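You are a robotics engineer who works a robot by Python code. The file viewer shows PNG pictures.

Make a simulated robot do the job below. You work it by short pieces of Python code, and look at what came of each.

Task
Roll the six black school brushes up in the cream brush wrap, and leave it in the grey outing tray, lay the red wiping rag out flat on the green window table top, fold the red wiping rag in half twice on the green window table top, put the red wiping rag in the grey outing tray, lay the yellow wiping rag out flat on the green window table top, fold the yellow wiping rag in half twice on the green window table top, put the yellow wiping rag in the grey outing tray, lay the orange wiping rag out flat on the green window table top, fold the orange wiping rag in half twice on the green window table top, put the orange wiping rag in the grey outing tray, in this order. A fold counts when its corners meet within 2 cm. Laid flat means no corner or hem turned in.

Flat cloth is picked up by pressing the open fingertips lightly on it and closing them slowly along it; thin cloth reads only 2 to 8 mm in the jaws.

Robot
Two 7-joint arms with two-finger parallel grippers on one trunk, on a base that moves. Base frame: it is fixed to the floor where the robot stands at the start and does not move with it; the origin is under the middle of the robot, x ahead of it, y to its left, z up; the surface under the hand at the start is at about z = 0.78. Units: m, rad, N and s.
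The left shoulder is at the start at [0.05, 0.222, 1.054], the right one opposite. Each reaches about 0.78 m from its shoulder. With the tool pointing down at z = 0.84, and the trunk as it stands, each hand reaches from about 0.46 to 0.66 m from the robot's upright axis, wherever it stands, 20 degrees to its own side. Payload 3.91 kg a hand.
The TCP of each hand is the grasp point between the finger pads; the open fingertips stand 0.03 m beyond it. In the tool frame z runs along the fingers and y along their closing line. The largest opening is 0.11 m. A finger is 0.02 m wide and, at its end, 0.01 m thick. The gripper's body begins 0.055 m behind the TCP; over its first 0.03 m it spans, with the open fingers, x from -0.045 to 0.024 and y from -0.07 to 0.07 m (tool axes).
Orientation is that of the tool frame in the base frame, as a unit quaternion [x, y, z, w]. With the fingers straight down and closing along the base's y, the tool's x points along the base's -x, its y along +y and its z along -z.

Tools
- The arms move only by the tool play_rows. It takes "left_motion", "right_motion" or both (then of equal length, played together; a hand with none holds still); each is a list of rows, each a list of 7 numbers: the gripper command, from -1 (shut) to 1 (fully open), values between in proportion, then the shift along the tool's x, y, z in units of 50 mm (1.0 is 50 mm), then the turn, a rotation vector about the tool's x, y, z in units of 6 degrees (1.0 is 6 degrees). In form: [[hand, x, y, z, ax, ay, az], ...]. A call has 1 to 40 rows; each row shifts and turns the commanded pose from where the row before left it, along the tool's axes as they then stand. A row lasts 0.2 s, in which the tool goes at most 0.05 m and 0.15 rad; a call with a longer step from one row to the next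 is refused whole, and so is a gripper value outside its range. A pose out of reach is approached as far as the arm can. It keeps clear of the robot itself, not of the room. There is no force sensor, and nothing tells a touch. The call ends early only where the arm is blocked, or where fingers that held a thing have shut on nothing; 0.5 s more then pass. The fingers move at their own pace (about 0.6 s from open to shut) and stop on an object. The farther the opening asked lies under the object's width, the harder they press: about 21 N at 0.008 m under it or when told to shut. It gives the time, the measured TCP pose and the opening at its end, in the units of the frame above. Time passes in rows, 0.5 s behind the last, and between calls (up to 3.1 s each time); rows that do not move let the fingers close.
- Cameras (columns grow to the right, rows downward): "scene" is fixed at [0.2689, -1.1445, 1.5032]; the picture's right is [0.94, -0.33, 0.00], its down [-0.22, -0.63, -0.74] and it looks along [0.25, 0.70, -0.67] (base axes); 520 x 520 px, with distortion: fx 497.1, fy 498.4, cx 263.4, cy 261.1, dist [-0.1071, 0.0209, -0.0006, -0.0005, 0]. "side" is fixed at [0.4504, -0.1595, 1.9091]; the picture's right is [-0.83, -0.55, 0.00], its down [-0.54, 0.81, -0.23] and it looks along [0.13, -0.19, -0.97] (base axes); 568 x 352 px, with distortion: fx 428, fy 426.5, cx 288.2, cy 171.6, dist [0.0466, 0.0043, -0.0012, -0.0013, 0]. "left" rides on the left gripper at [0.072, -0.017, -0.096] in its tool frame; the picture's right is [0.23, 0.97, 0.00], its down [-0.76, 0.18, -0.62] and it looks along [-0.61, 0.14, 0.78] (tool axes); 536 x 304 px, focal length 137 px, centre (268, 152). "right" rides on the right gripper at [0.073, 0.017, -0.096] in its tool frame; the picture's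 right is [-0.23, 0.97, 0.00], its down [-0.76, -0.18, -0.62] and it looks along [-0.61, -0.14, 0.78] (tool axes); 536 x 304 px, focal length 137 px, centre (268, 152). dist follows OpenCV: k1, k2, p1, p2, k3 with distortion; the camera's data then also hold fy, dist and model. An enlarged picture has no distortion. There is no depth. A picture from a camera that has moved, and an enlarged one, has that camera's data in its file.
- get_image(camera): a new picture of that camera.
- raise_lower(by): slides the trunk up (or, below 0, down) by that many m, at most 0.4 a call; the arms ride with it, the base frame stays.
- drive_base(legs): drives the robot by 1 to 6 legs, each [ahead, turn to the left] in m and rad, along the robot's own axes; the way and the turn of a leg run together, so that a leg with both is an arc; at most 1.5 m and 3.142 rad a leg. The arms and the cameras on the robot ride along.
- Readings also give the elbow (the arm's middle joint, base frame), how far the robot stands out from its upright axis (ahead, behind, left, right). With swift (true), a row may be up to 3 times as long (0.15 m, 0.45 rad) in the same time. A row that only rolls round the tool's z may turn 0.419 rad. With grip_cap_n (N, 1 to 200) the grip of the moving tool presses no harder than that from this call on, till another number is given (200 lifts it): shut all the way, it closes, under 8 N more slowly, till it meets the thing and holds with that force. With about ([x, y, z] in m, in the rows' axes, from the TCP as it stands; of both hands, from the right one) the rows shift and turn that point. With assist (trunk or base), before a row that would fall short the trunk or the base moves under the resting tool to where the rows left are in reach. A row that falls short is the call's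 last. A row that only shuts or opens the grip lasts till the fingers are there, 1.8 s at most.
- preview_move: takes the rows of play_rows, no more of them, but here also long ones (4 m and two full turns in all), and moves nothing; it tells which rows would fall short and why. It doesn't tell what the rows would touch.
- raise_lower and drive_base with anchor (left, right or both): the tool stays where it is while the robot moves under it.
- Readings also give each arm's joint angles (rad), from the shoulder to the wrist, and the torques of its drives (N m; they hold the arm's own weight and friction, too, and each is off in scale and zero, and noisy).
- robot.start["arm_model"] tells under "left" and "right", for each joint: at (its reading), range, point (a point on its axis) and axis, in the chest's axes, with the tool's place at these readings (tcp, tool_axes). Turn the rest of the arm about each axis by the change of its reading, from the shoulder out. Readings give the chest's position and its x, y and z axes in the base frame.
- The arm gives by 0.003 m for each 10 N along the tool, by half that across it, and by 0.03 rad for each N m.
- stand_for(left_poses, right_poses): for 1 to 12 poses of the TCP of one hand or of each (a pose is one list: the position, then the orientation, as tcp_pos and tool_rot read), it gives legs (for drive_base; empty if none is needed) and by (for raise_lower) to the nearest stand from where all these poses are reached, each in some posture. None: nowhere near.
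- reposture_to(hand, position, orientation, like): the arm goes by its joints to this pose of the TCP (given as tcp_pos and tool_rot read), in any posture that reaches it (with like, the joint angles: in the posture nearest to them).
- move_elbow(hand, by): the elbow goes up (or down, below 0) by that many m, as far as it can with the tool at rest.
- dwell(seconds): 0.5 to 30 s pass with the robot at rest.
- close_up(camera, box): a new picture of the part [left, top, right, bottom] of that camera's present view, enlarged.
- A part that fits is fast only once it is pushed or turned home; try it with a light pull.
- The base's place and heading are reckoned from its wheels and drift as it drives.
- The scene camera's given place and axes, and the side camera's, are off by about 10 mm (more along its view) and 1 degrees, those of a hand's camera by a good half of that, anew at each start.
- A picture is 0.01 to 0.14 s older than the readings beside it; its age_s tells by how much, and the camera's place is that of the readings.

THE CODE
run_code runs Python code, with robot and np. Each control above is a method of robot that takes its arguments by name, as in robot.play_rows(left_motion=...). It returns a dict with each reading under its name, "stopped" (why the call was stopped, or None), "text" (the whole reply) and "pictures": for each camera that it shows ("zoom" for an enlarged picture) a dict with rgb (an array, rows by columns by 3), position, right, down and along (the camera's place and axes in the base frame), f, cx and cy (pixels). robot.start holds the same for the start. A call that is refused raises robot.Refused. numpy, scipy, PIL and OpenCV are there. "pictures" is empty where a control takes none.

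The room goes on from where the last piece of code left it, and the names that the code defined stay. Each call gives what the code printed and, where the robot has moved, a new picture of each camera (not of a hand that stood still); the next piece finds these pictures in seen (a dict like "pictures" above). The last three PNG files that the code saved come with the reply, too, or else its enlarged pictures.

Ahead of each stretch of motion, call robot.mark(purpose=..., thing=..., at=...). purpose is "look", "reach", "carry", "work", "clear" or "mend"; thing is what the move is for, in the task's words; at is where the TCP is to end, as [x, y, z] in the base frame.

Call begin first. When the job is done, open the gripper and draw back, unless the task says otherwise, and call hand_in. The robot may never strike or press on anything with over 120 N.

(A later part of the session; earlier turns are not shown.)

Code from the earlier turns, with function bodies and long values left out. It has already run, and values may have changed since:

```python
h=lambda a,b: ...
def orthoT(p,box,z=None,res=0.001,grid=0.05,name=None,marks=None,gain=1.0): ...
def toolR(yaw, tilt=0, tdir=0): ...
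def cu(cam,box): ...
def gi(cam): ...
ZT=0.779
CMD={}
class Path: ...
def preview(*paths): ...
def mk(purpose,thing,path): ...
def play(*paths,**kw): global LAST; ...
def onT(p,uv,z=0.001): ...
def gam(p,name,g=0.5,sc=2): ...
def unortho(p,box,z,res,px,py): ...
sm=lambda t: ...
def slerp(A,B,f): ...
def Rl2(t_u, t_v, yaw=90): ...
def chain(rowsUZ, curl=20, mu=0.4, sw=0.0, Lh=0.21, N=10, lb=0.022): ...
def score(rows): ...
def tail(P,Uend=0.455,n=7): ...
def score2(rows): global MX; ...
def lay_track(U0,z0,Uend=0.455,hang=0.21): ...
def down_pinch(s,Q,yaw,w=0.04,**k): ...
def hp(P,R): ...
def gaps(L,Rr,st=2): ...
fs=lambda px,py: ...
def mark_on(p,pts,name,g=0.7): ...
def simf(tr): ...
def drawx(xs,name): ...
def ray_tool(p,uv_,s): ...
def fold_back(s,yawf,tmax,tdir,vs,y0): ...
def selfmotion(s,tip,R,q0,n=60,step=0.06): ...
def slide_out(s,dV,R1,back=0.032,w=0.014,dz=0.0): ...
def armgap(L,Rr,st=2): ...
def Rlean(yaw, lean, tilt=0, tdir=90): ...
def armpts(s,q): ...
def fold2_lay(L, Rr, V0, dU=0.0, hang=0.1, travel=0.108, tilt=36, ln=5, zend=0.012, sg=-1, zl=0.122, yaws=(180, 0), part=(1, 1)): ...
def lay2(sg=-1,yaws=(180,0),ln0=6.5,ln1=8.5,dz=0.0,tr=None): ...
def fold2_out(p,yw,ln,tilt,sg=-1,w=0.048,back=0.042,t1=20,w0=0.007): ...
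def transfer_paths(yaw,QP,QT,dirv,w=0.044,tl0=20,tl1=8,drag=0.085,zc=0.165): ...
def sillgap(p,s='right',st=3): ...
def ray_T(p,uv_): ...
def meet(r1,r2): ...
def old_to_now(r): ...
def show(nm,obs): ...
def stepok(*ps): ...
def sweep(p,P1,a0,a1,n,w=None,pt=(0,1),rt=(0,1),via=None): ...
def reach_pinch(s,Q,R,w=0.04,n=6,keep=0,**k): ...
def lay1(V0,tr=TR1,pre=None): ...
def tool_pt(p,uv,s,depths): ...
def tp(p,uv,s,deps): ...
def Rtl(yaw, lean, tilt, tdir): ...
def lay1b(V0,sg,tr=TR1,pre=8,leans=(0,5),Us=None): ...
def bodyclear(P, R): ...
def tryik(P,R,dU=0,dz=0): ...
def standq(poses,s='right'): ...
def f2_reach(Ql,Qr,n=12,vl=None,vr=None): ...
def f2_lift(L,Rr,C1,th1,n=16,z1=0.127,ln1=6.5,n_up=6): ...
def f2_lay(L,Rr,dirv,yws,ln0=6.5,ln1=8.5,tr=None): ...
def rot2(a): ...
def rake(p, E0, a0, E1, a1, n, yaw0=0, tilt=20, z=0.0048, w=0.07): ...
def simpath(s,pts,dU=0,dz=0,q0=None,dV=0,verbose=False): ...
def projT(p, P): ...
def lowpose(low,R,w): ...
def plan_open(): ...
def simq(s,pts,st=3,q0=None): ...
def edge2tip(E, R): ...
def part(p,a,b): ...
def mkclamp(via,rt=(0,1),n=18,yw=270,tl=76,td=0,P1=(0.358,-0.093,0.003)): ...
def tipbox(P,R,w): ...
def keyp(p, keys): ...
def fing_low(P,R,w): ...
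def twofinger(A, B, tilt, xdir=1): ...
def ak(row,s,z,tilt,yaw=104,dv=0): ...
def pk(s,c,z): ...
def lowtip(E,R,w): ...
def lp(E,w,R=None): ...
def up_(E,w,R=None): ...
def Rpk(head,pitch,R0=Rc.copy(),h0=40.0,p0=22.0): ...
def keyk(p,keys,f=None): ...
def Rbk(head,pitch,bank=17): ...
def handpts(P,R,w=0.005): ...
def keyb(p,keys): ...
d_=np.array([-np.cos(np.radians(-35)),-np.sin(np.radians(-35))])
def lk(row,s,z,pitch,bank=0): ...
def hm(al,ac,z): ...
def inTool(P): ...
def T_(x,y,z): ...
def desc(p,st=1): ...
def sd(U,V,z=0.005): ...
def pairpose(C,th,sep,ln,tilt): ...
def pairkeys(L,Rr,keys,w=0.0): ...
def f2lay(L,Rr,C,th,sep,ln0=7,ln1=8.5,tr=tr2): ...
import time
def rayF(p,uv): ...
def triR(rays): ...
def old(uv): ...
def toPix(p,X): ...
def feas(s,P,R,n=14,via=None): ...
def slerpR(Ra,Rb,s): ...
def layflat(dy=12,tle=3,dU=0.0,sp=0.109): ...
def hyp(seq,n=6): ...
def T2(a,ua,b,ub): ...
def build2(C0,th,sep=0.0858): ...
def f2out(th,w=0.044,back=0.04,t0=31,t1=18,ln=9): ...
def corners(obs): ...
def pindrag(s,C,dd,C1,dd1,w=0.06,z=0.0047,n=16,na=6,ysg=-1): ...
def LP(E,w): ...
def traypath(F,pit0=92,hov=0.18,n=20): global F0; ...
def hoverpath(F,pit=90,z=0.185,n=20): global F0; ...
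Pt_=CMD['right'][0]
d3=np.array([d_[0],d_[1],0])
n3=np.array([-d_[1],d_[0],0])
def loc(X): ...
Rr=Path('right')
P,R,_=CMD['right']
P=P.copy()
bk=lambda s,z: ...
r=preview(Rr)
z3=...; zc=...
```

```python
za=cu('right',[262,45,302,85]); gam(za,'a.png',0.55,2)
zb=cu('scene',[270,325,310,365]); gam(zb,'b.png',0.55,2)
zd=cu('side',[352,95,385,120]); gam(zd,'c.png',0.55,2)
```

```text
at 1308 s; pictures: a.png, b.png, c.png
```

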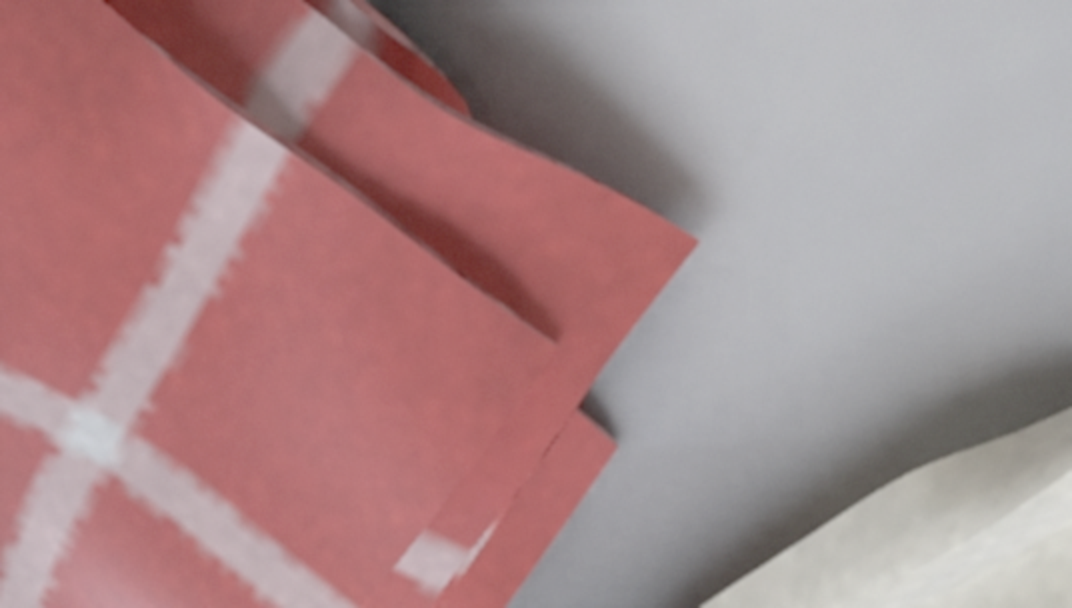

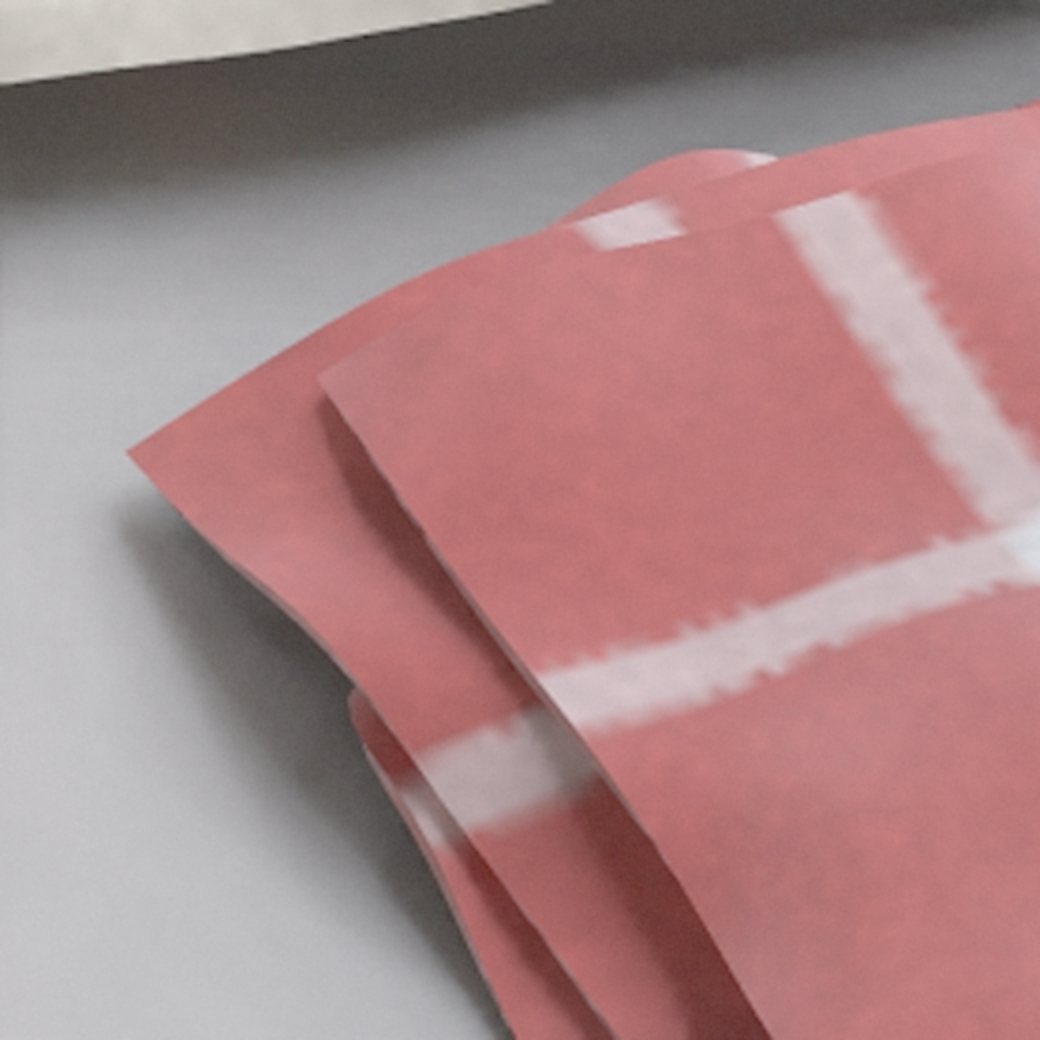

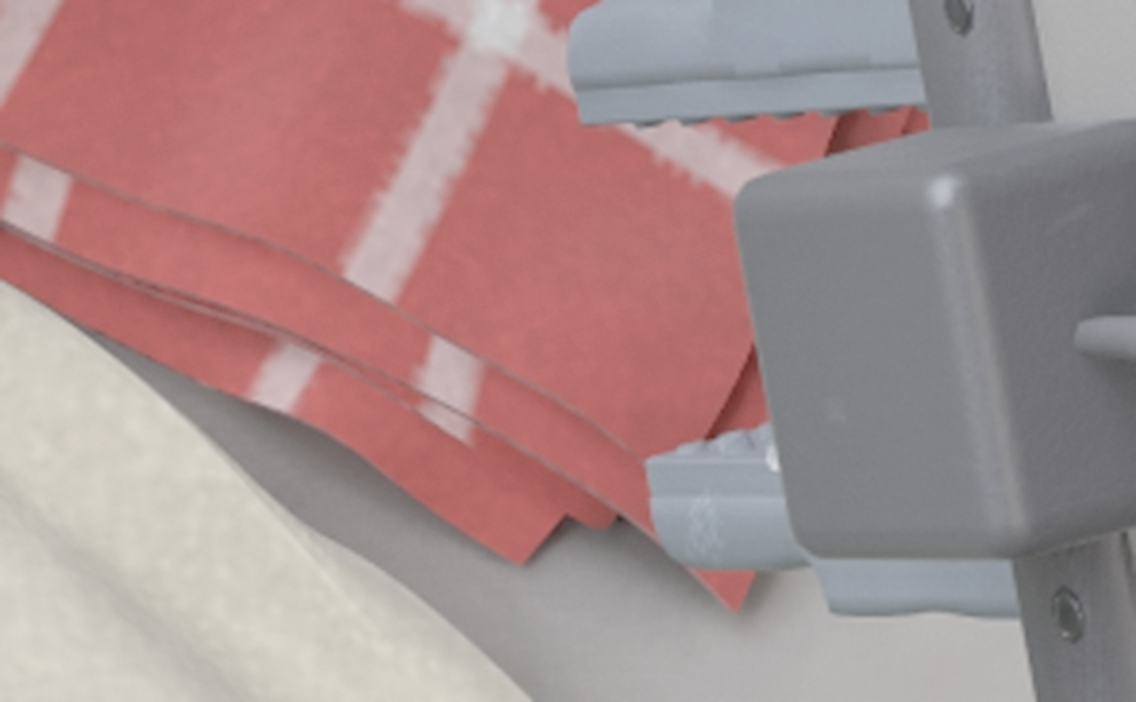

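```python
X=corners({'NL':[(za,(557,345)),(zb,(318,378))],'NR':[(za,(698,240)),(zd,(738,612)),(zb,(126,452))],'FL':[(za,(617,443)),(zd,(524,567))]})
print('FR',[np.round(onT(zd,h(608,530),z),4) for z in (0.006,0.009,0.012)])
print('check NR pairs',T2(za,(698,240),zd,(738,612)),T2(za,(698,240),zb,(126,452)))
print('FL on floor',onT(za,h(617,443),0.006),onT(zd,h(524,567),0.006))
print('hem pts NL',T2(za,(395,570),zd,(435,337)),'FL hump',T2(zb,(760,155),zd,(272,405)))
```

```text
NL [ 0.6193 -0.5291  0.0166] [0.2 0.2]
NR [ 0.607  -0.5271  0.0079] [0.3 0.2 0.2]
FL [ 0.6256 -0.5166  0.0043] [0.3 0.3]
NL NR 15.2
NL FL 18.6
NR FL 21.6
FR [array([ 0.622 , -0.5246,  0.006 ]), array([ 0.6216, -0.5234,  0.009 ]), array([ 0.6212, -0.5221,  0.012 ])]
check NR pairs (array([ 0.6071, -0.5273,  0.0074]), 0.2) (array([ 0.6069, -0.5274,  0.0084]), 0.1)
FL on floor [ 0.625  -0.5171  0.006 ] [ 0.6251 -0.5157  0.006 ]
hem pts NL (array([ 0.6464, -0.5222,  0.0174]), 0.1) FL hump (array([ 0.6536, -0.5085,  0.0093]), 0.2)
at 1308 s; pictures: none, as the robot has not moved
```

```python
print('NR stripe',T2(za,(338,62),zb,(440,800)),'NL stripe',T2(za,(268,135),zb,(560,705)))
z4=cu('right',[200,0,300,75]); gam(z4,'a.png',0.55,2)
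orthoT(z4,(0.59,0.69,-0.66,-0.50),z=ZT+0.012,res=0.00016,grid=0.01,name='b.png')
z3=cu('scene',[270,325,345,400]); gam(z3,'c.png',0.55,2)
```

```text
NR stripe (array([ 0.6236, -0.5589,  0.0113]), 0.9) NL stripe (array([ 0.6304, -0.5583,  0.0183]), 0.3)
at 1308 s; pictures: a.png, b.png, c.png
```

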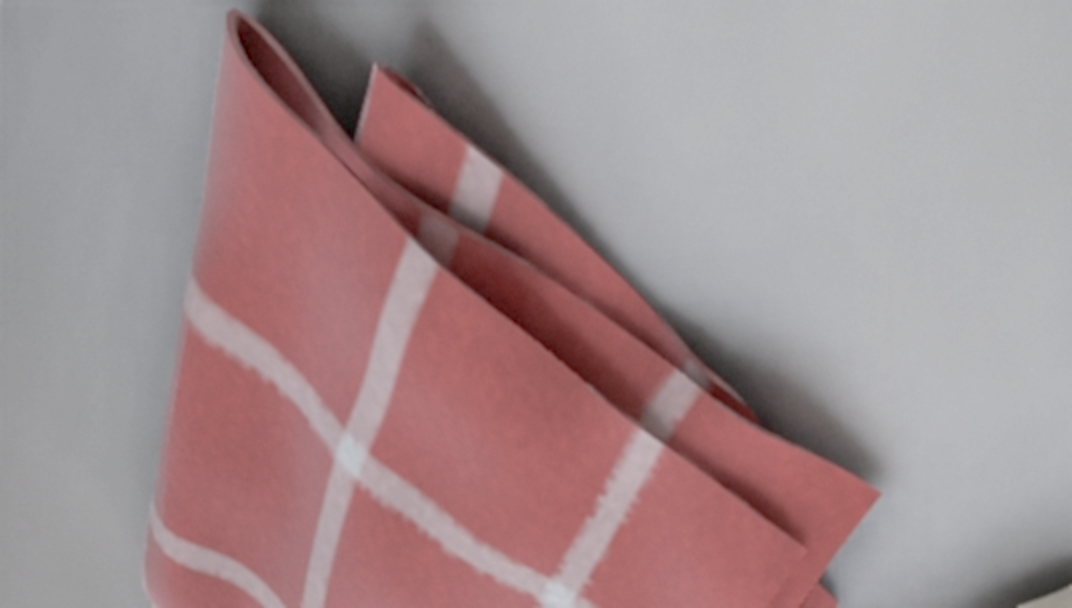

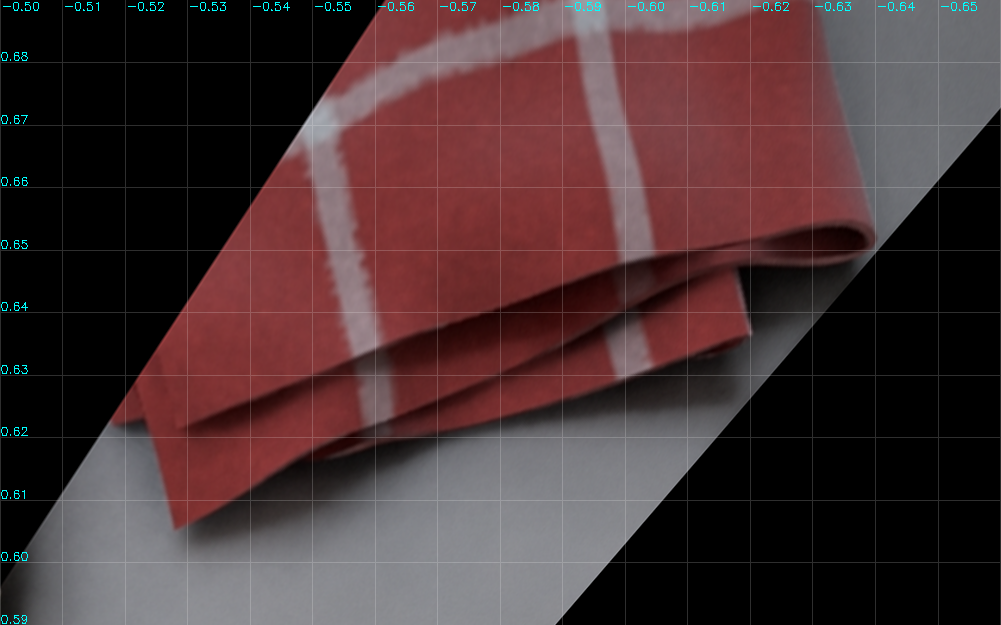

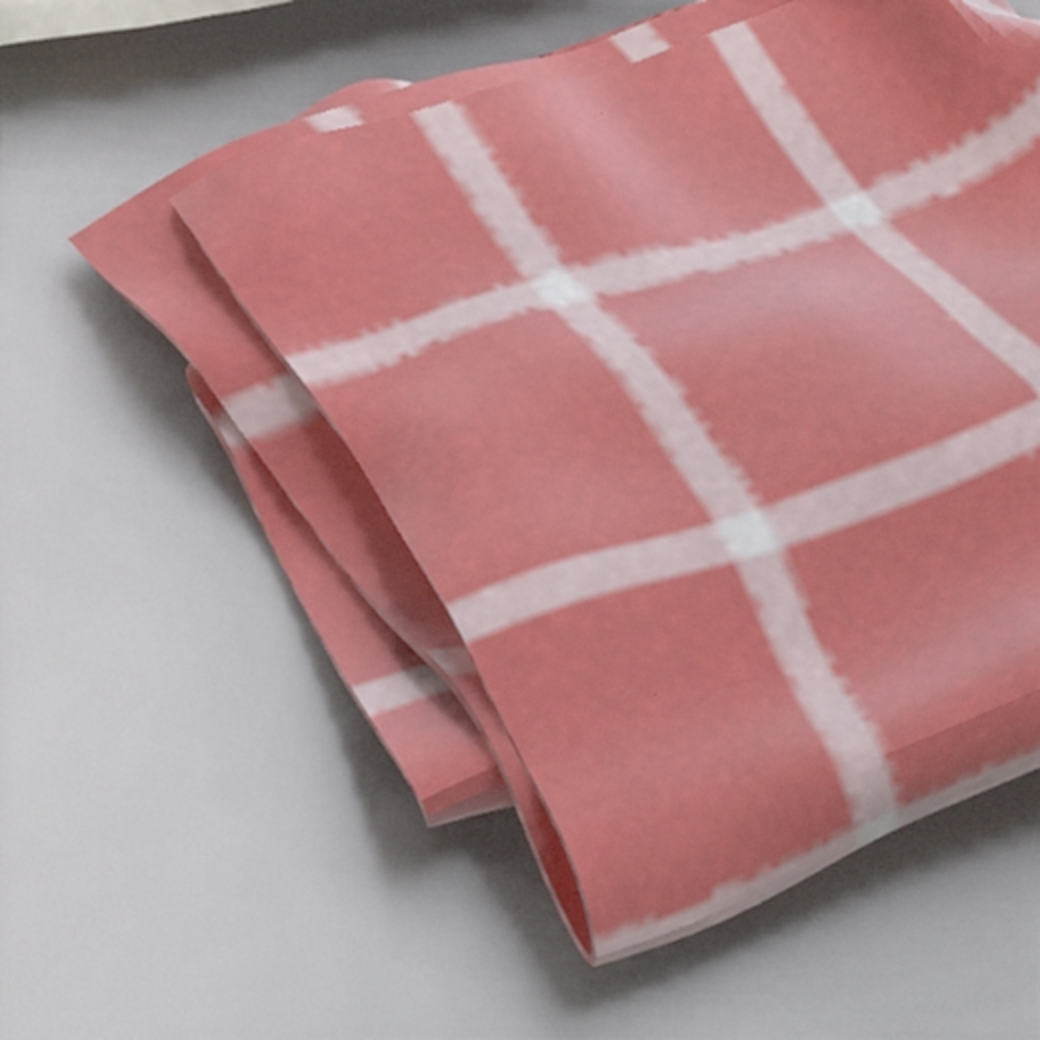

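```python
Rq=toolR(-69)
Rr=Path('right').to(np.array([0.6185,-0.5502,0.028]),Rq,0.0,n=9,via=[np.array([0.617,-0.545,0.08])])
for z in (0.017,0.010,0.0058,0.0058): Rr.add(np.array([0.6188,-0.5502,z]),Rq,0.0)
Rr.to(np.array([0.6228,-0.541,0.0058]),None,0.0,n=5).wait(1)
Rr.add(np.array([0.6222,-0.5412,0.013]),Rq,0.0).add(np.array([0.620,-0.542,0.028]),Rq,0.0)
Rr.to(np.array([0.625,-0.47,0.10]),toolR(-75,8,0),0.03,n=6,via=[np.array([0.618,-0.535,0.08])])
print(stepok(Rr)); r=preview(Rr)
if 'short' not in r['text']:
    mk('work','red wiping rag',Rr); play(Rr)
    z4=cu('right',[200,0,340,110]); gam(z4,'a.png',0.55,2)
    zb=cu('scene',[270,325,345,400]); gam(zb,'b.png',0.55,2)
    zd=cu('side',[340,70,400,120]); gam(zd,'c.png',0.55,2)
```

```text
max step 0.107 0.023
True
27 rows: every row is in reach
right tip [ 0.6231 -0.4697  0.1018] err mm [-1.9  0.3  1.8] rot err [ 0.1 -0.1  0.2] w 0.0301 q [ 1.26  0.94 -1.    1.83 -1.78  1.82  2.1 ] tq [11.09, 1.69, 6.16, 0.95]
at 1314 s; pictures: scene, right, side, a.png, b.png, c.png
```

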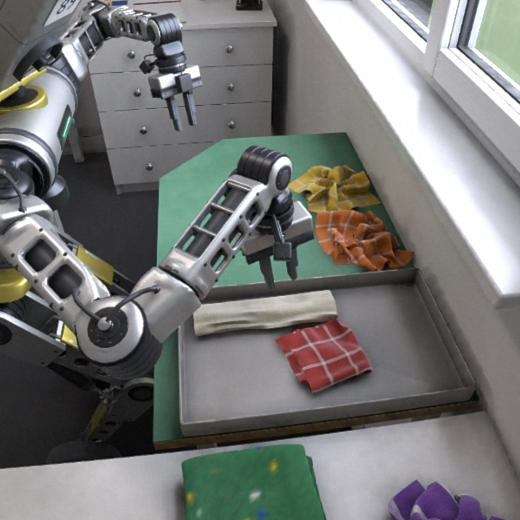

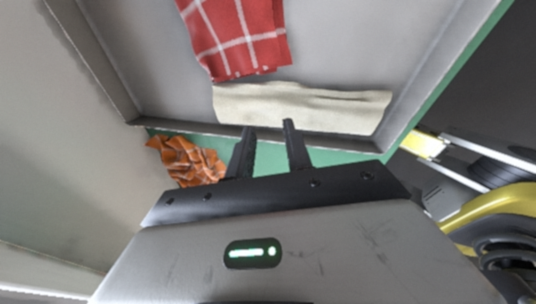

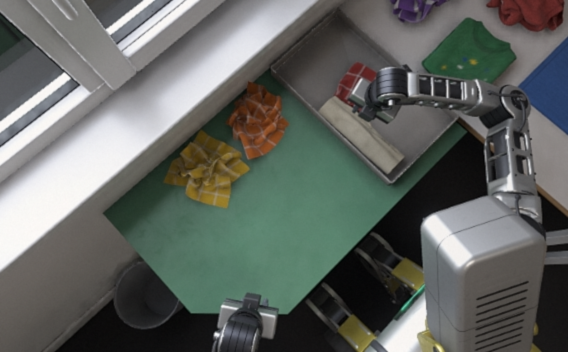

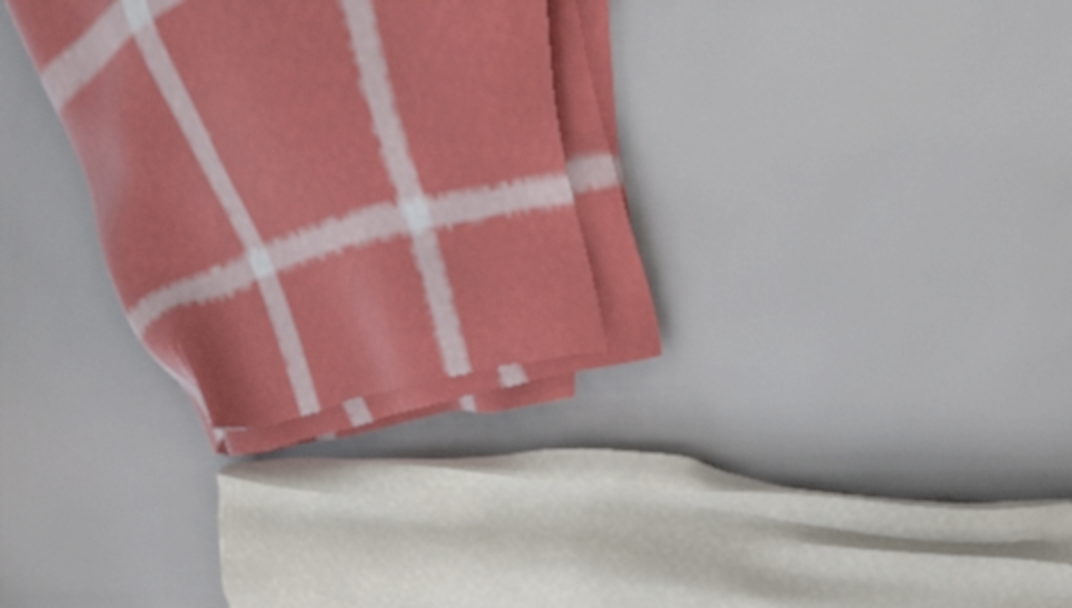

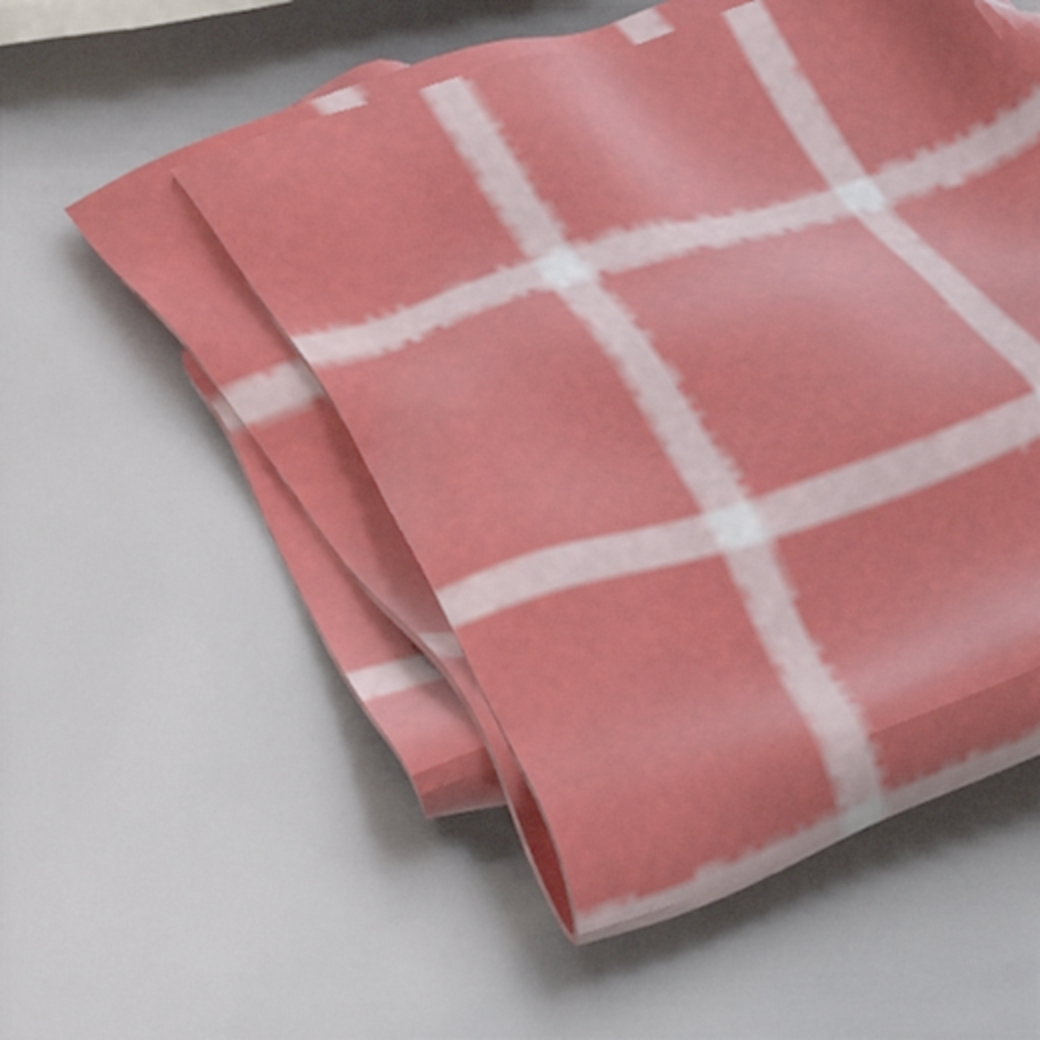

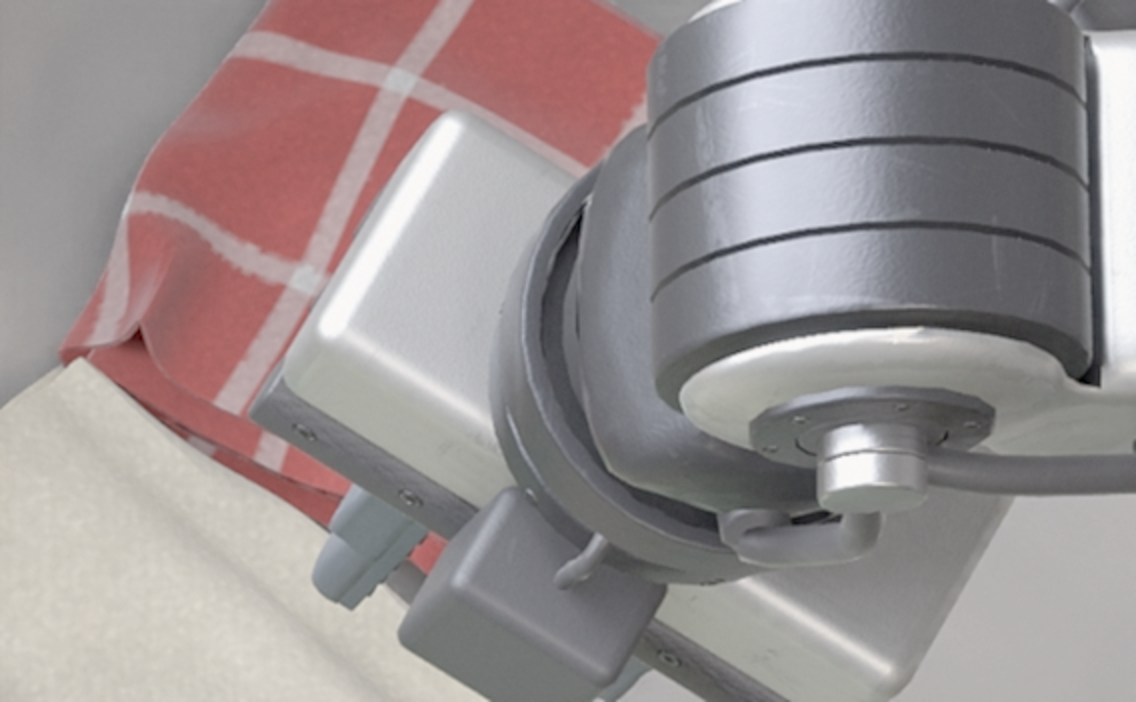

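```python
za=cu('right',[258,50,302,80]); gam(za,'a.png',0.55,2)
X=corners({'NL':[(z4,(607,353)),(zb,(172,173))],'NR':[(z4,(661,354)),(zb,(65,209))]})
FL=onT(z4,h(574,396),0.0043); print(FL,[round(1000*np.linalg.norm(FL-X[k]),1) for k in X])
```

```text
NL [ 0.6205 -0.5225  0.0136] [0.4 0.4]
NR [ 0.6072 -0.5224  0.0083] [0.2 0.2]
NL NR 14.3
[ 0.6282 -0.5115  0.0043] [np.float64(16.4), np.float64(24.0)]
at 1314 s; pictures: a.png
```

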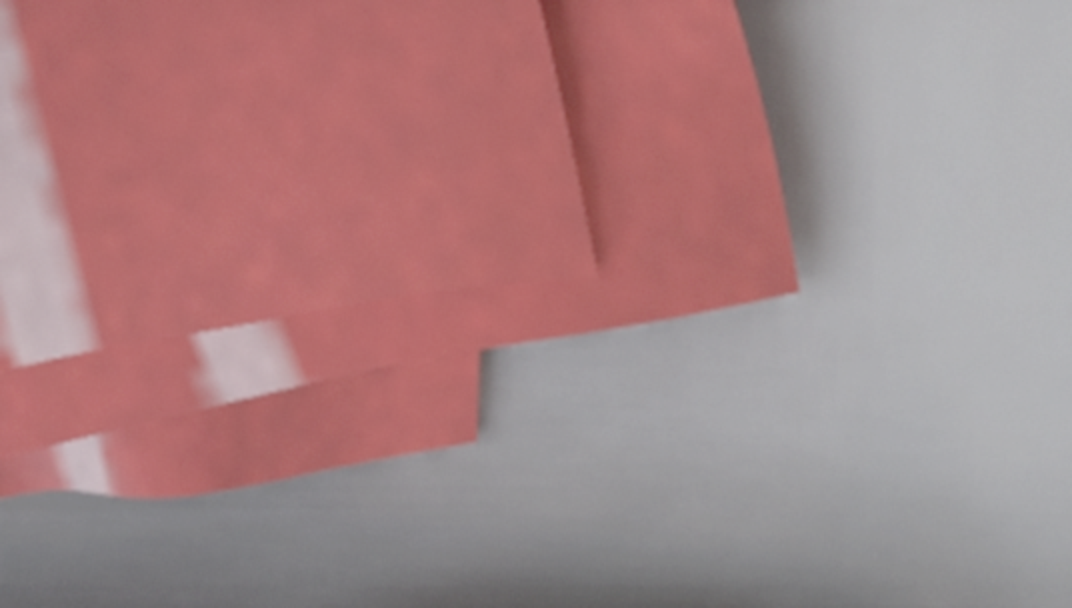

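```python
print(onT(za,h(475,440),0.0043),onT(za,h(170,498),0.007),onT(za,h(480,350),0.009),onT(za,h(205,405),0.011))
Rq=toolR(-76)
A=np.array([0.6405,-0.5047,0.0036]); g=np.array([0.97,0.245,0]); o_=np.array([-0.245,0.97,0])
Rr=Path('right').to(A+[0,0,0.04],Rq,0.0,n=5,via=[A+[-0.004,0.005,0.08]])
for z in (0.024,0.012,0.004,0,0): Rr.add(A+[0,0,z],Rq,0.0)
B=A-0.0115*g-0.0012*o_
Rr.to(B,None,0.0,n=6).wait(1)
Rr.add(B+[0,0.0008,0.006],Rq,0.0).add(B+[0,0.001,0.02],Rq,0.0).add(B+[0,0.002,0.04],Rq,0.0)
Rr.to(np.array([0.625,-0.47,0.10]),toolR(-75,8,0),0.03,n=5,via=[B+[0,0.005,0.08]])
print(stepok(Rr)); r=preview(Rr)
if 'short' not in r['text']:
    mk('work','red wiping rag',Rr); play(Rr)
    za=cu('right',[258,50,302,80]); gam(za,'a.png',0.55,2)
    zb=cu('scene',[270,325,345,400]); gam(zb,'b.png',0.55,2)
    z4=cu('right',[200,0,340,110]); gam(z4,'c.png',0.55,2)
```

```text
[ 0.628  -0.5114  0.0043] [ 0.6497 -0.5067  0.007 ] [ 0.6277 -0.5175  0.009 ] [ 0.6465 -0.5133  0.011 ]
max step 0.028 0.02
True
25 rows: every row is in reach
right tip [ 0.6225 -0.4701  0.1019] err mm [-2.5 -0.1  1.9] rot err [-0.1 -0.1 -0.3] w 0.0301 q [ 1.24  0.94 -0.99  1.84 -1.79  1.82  2.11] tq [11.54, 1.68, 6.23, 0.88]
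at 1320 s; pictures: scene, side, a.png, b.png, c.png
```

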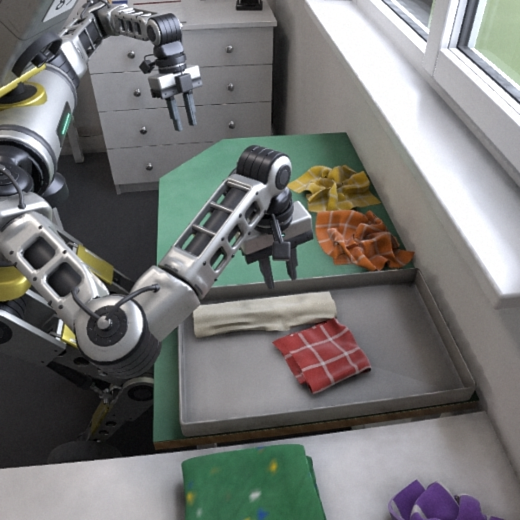

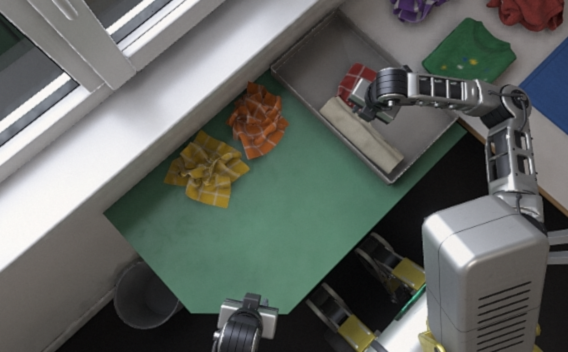

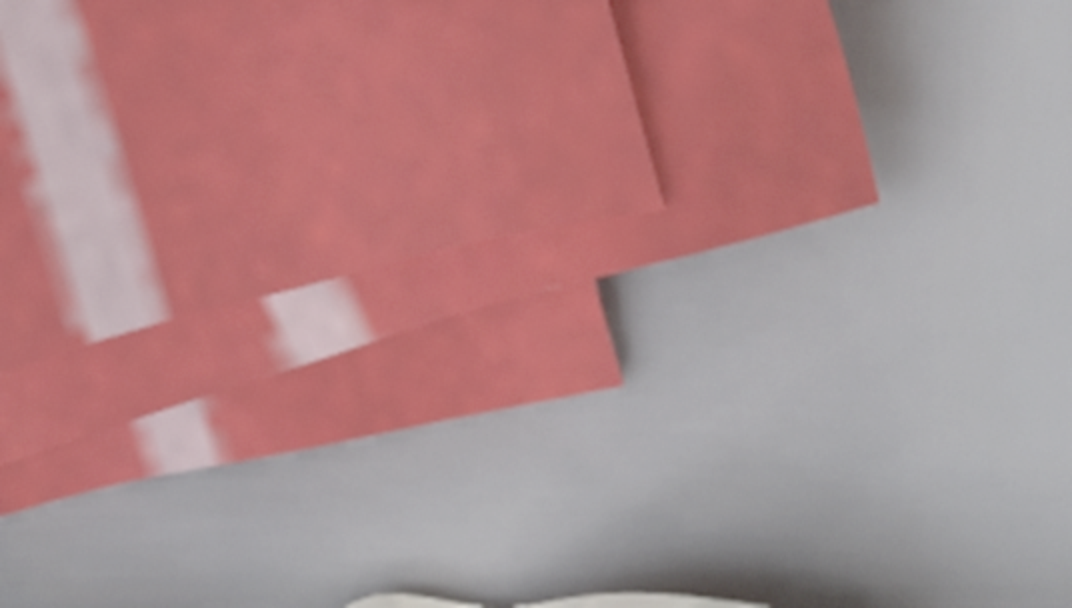

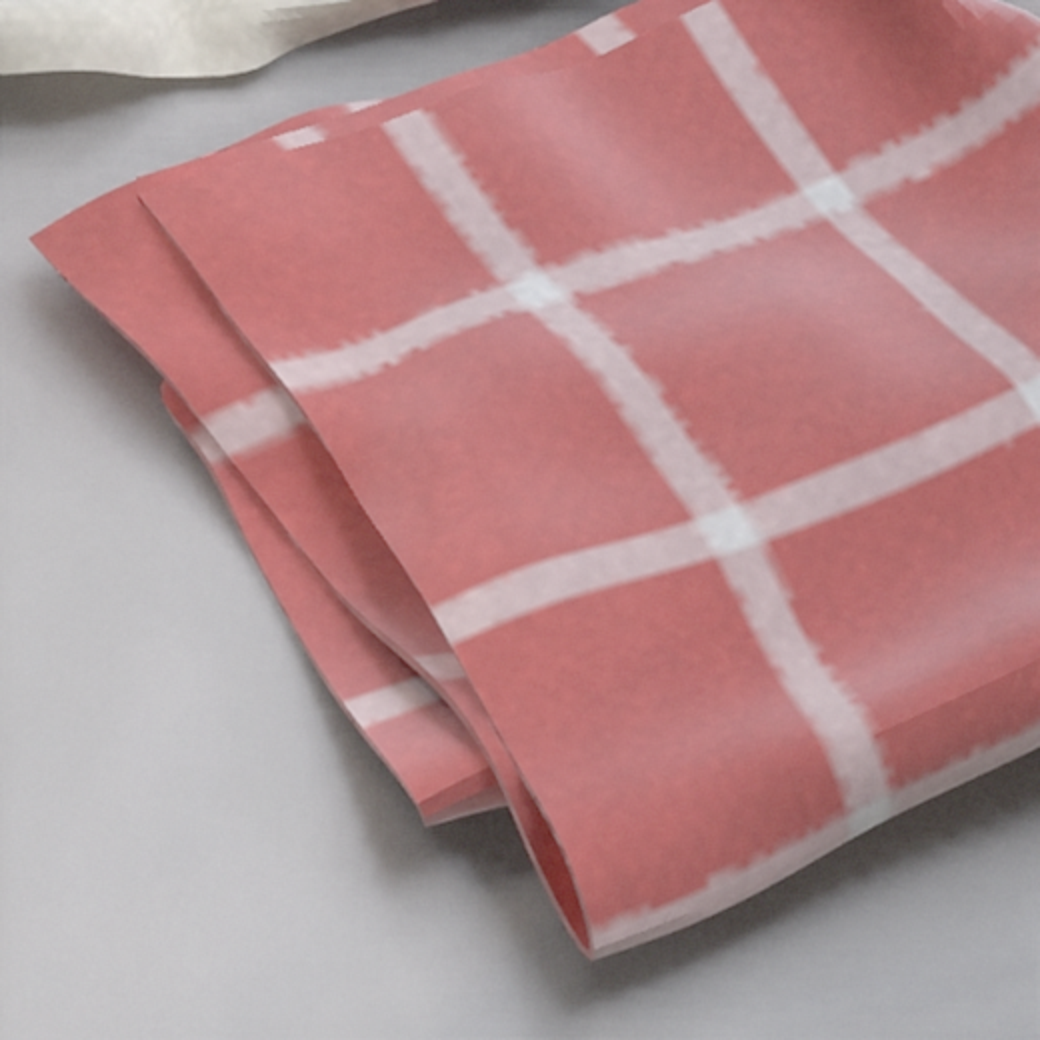

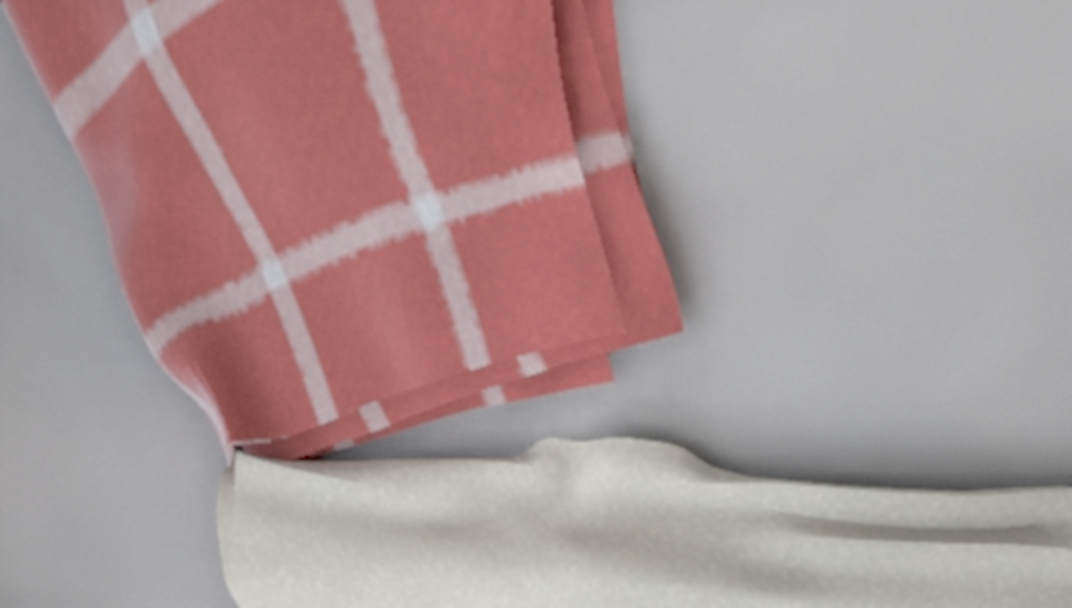

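```python
X=corners({'NL':[(za,(665,208)),(zb,(138,194))],'NR':[(za,(878,202)),(zb,(30,238))]})
FL=onT(za,h(622,385),0.0043); print(FL,[round(1000*np.linalg.norm(FL-X[k]),1) for k in X],T2(za,(622,385),zb,(137,177)))
z3=cu('scene',[180,260,380,400]); gam(z3,'a.png',0.7,2)
pr=gi('right'); z4=cu('right',[190,40,410,150]); gam(z4,'b.png',0.7,2)
```

```text
NL [ 0.6151 -0.5278  0.017 ] [0.6 0.6]
NR [ 0.6014 -0.5283  0.0109] [0.6 0.6]
NL NR 14.9
[ 0.6168 -0.5162  0.0043] [np.float64(17.3), np.float64(20.7)] (array([ 0.6172, -0.5164,  0.0054]), 0.4)
at 1320 s; pictures: a.png, b.png
```

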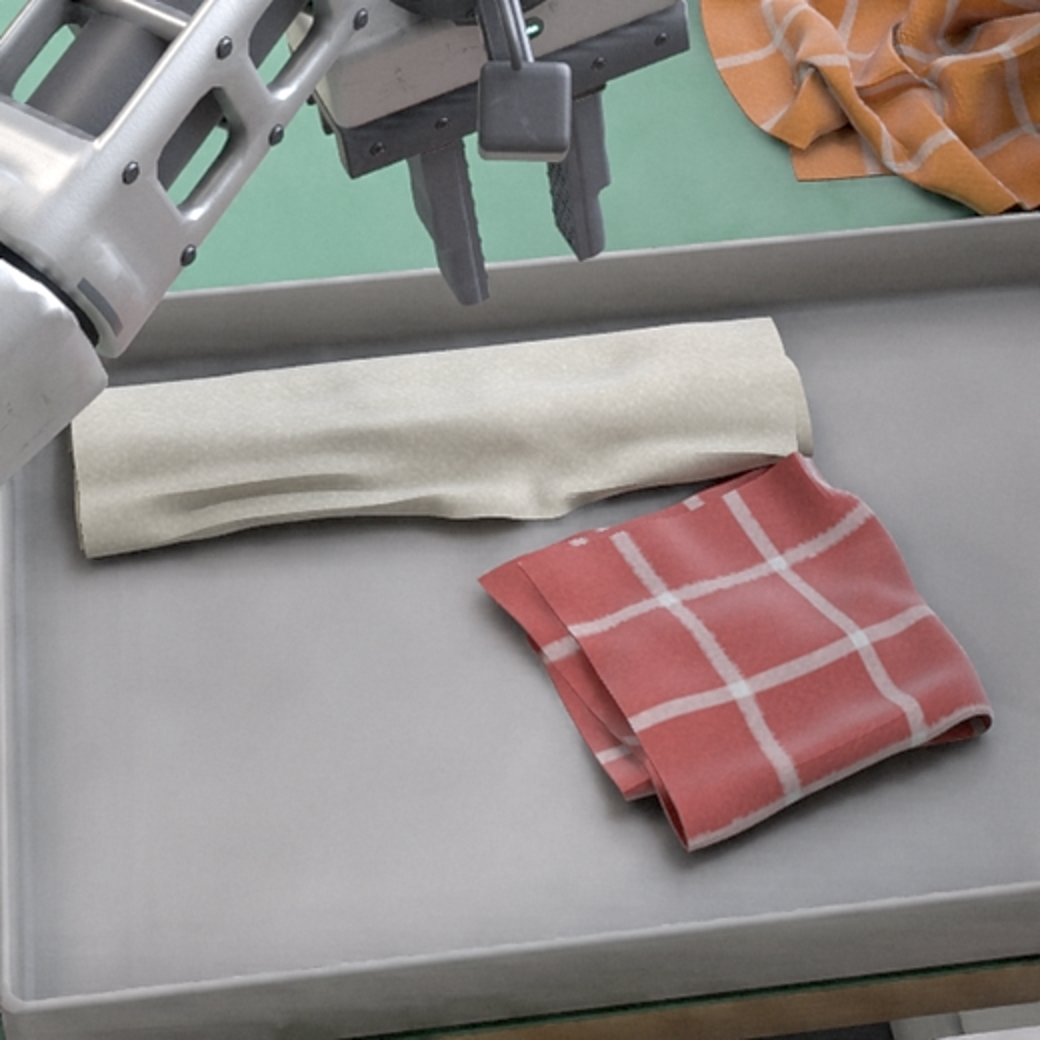

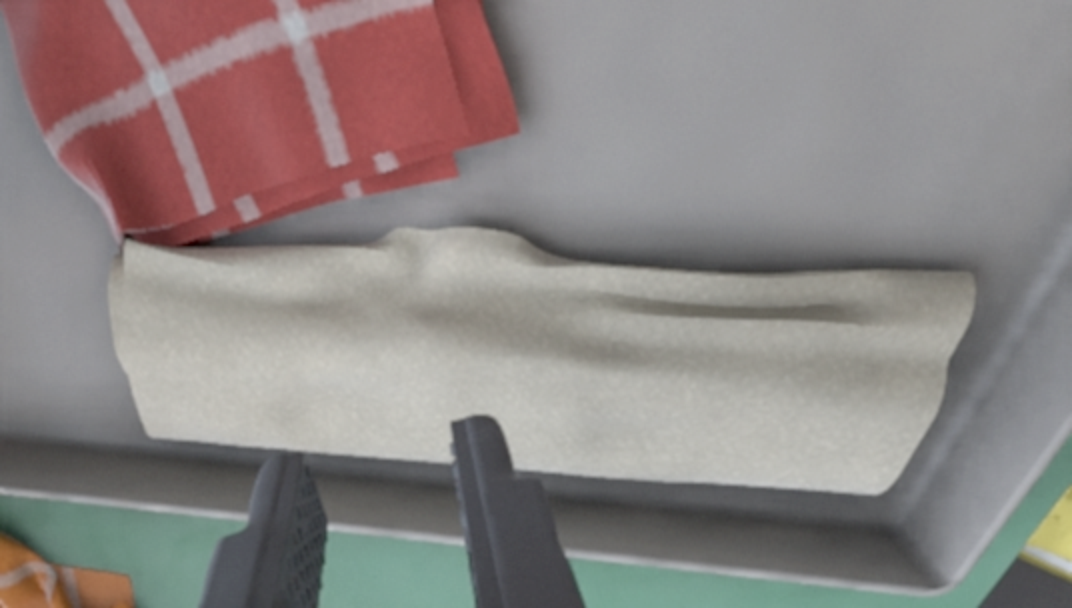

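```python
Rq=toolR(-66)
A=np.array([0.605,-0.5353,0.0036])
Rr=Path('right').to(A+[0,0,0.032],Rq,0.0,n=6,via=[A+[0.002,0.01,0.08]])
for z in (0.018,0.009,0.003,0,0): Rr.add(A+[0,0,z],Rq,0.0)
B=A+np.array([0.0015,0.0085,0])
Rr.to(B,None,0.0,n=5).wait(1)
Rr.add(B+[-0.0005,0,0.006],Rq,0.0).add(B+[-0.002,0,0.02],Rq,0.0).add(B+[-0.001,0.002,0.04],Rq,0.0)
Rr.to(np.array([0.625,-0.47,0.10]),toolR(-75,8,0),0.03,n=5,via=[B+[0,0.005,0.08]])
print(stepok(Rr)); r=preview(Rr)
if 'short' not in r['text']:
    mk('work','red wiping rag',Rr); play(Rr)
    za=cu('right',[258,50,302,80]); gam(za,'a.png',0.55,2)
    zb=cu('scene',[270,325,345,400]); gam(zb,'b.png',0.55,2)
```

```text
max step 0.042 0.022
True
25 rows: every row is in reach
right tip [ 0.6228 -0.4697  0.102 ] err mm [-2.2  0.3  2. ] rot err [-0.1 -0.  -0.1] w 0.0301 q [ 1.26  0.95 -1.01  1.83 -1.78  1.81  2.11] tq [11.67, 1.43, 5.95, 1.44]
at 1325 s; pictures: scene, side, a.png, b.png
```

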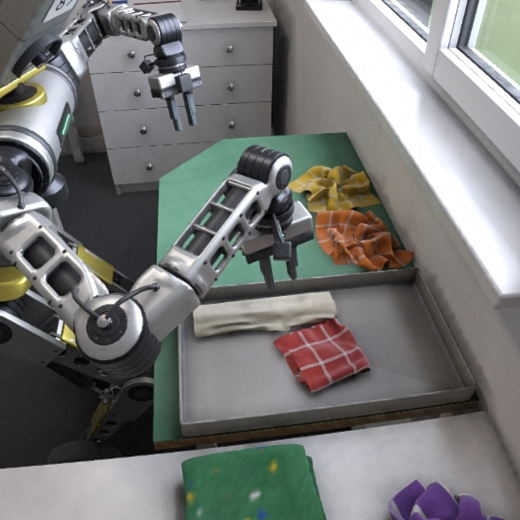

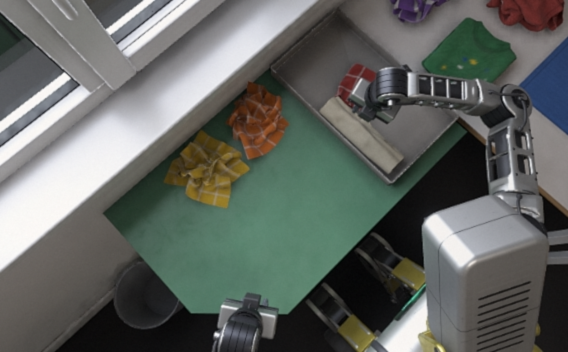

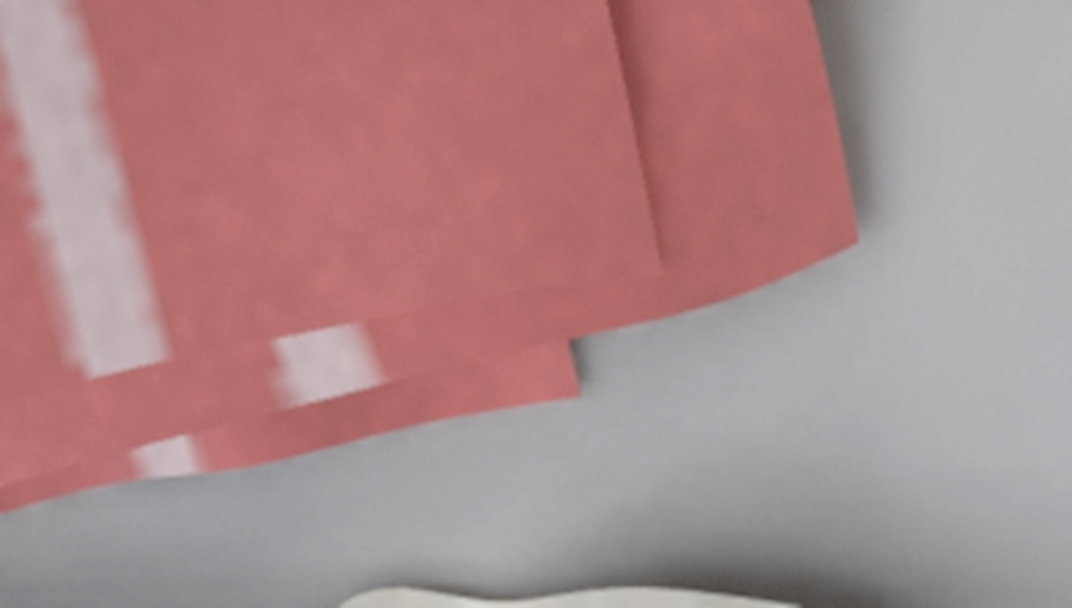

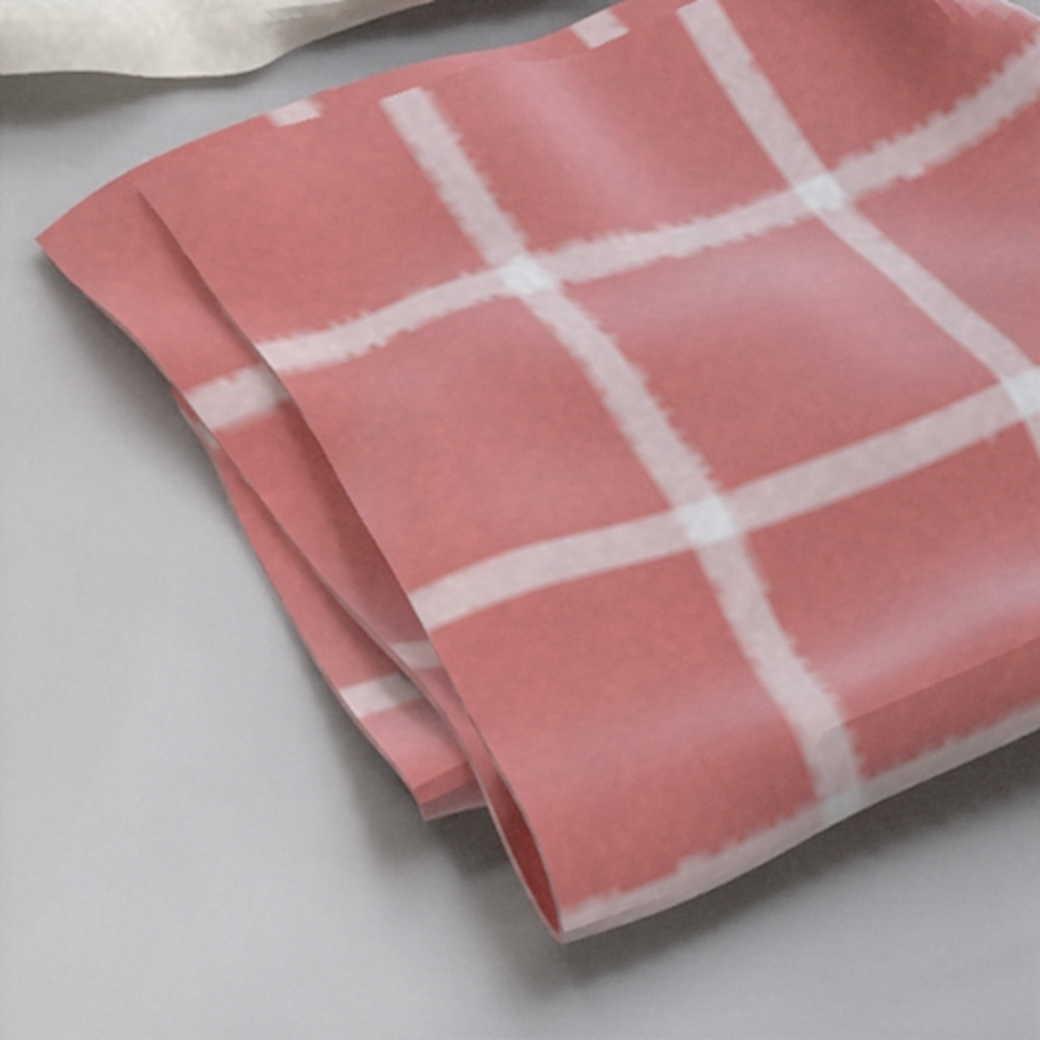

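```python
X=corners({'NL':[(za,(662,273)),(zb,(137,188))],'NR':[(za,(858,242)),(zb,(35,239))]})
FL=onT(za,h(579,396),0.005); print(FL,[round(1000*np.linalg.norm(FL-X[k]),1) for k in X])
print(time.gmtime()[3:5])
zy=cu('side',[150,70,300,220]); orthoT(zy,(0.66,0.92,-0.42,0.06),z=ZT+0.005,res=0.00045,grid=0.02,name='a.png')
z3=cu('scene',[280,150,420,280]); gam(z3,'b.png',0.8,2)
```

```text
NL [ 0.6156 -0.5234  0.0125] [0.7 0.7]
NR [ 0.6026 -0.5253  0.0066] [0.5 0.5]
NL NR 14.4
[ 0.62  -0.515  0.005] [np.float64(12.2), np.float64(20.3)]
(21, 46)
at 1325 s; pictures: a.png, b.png
```

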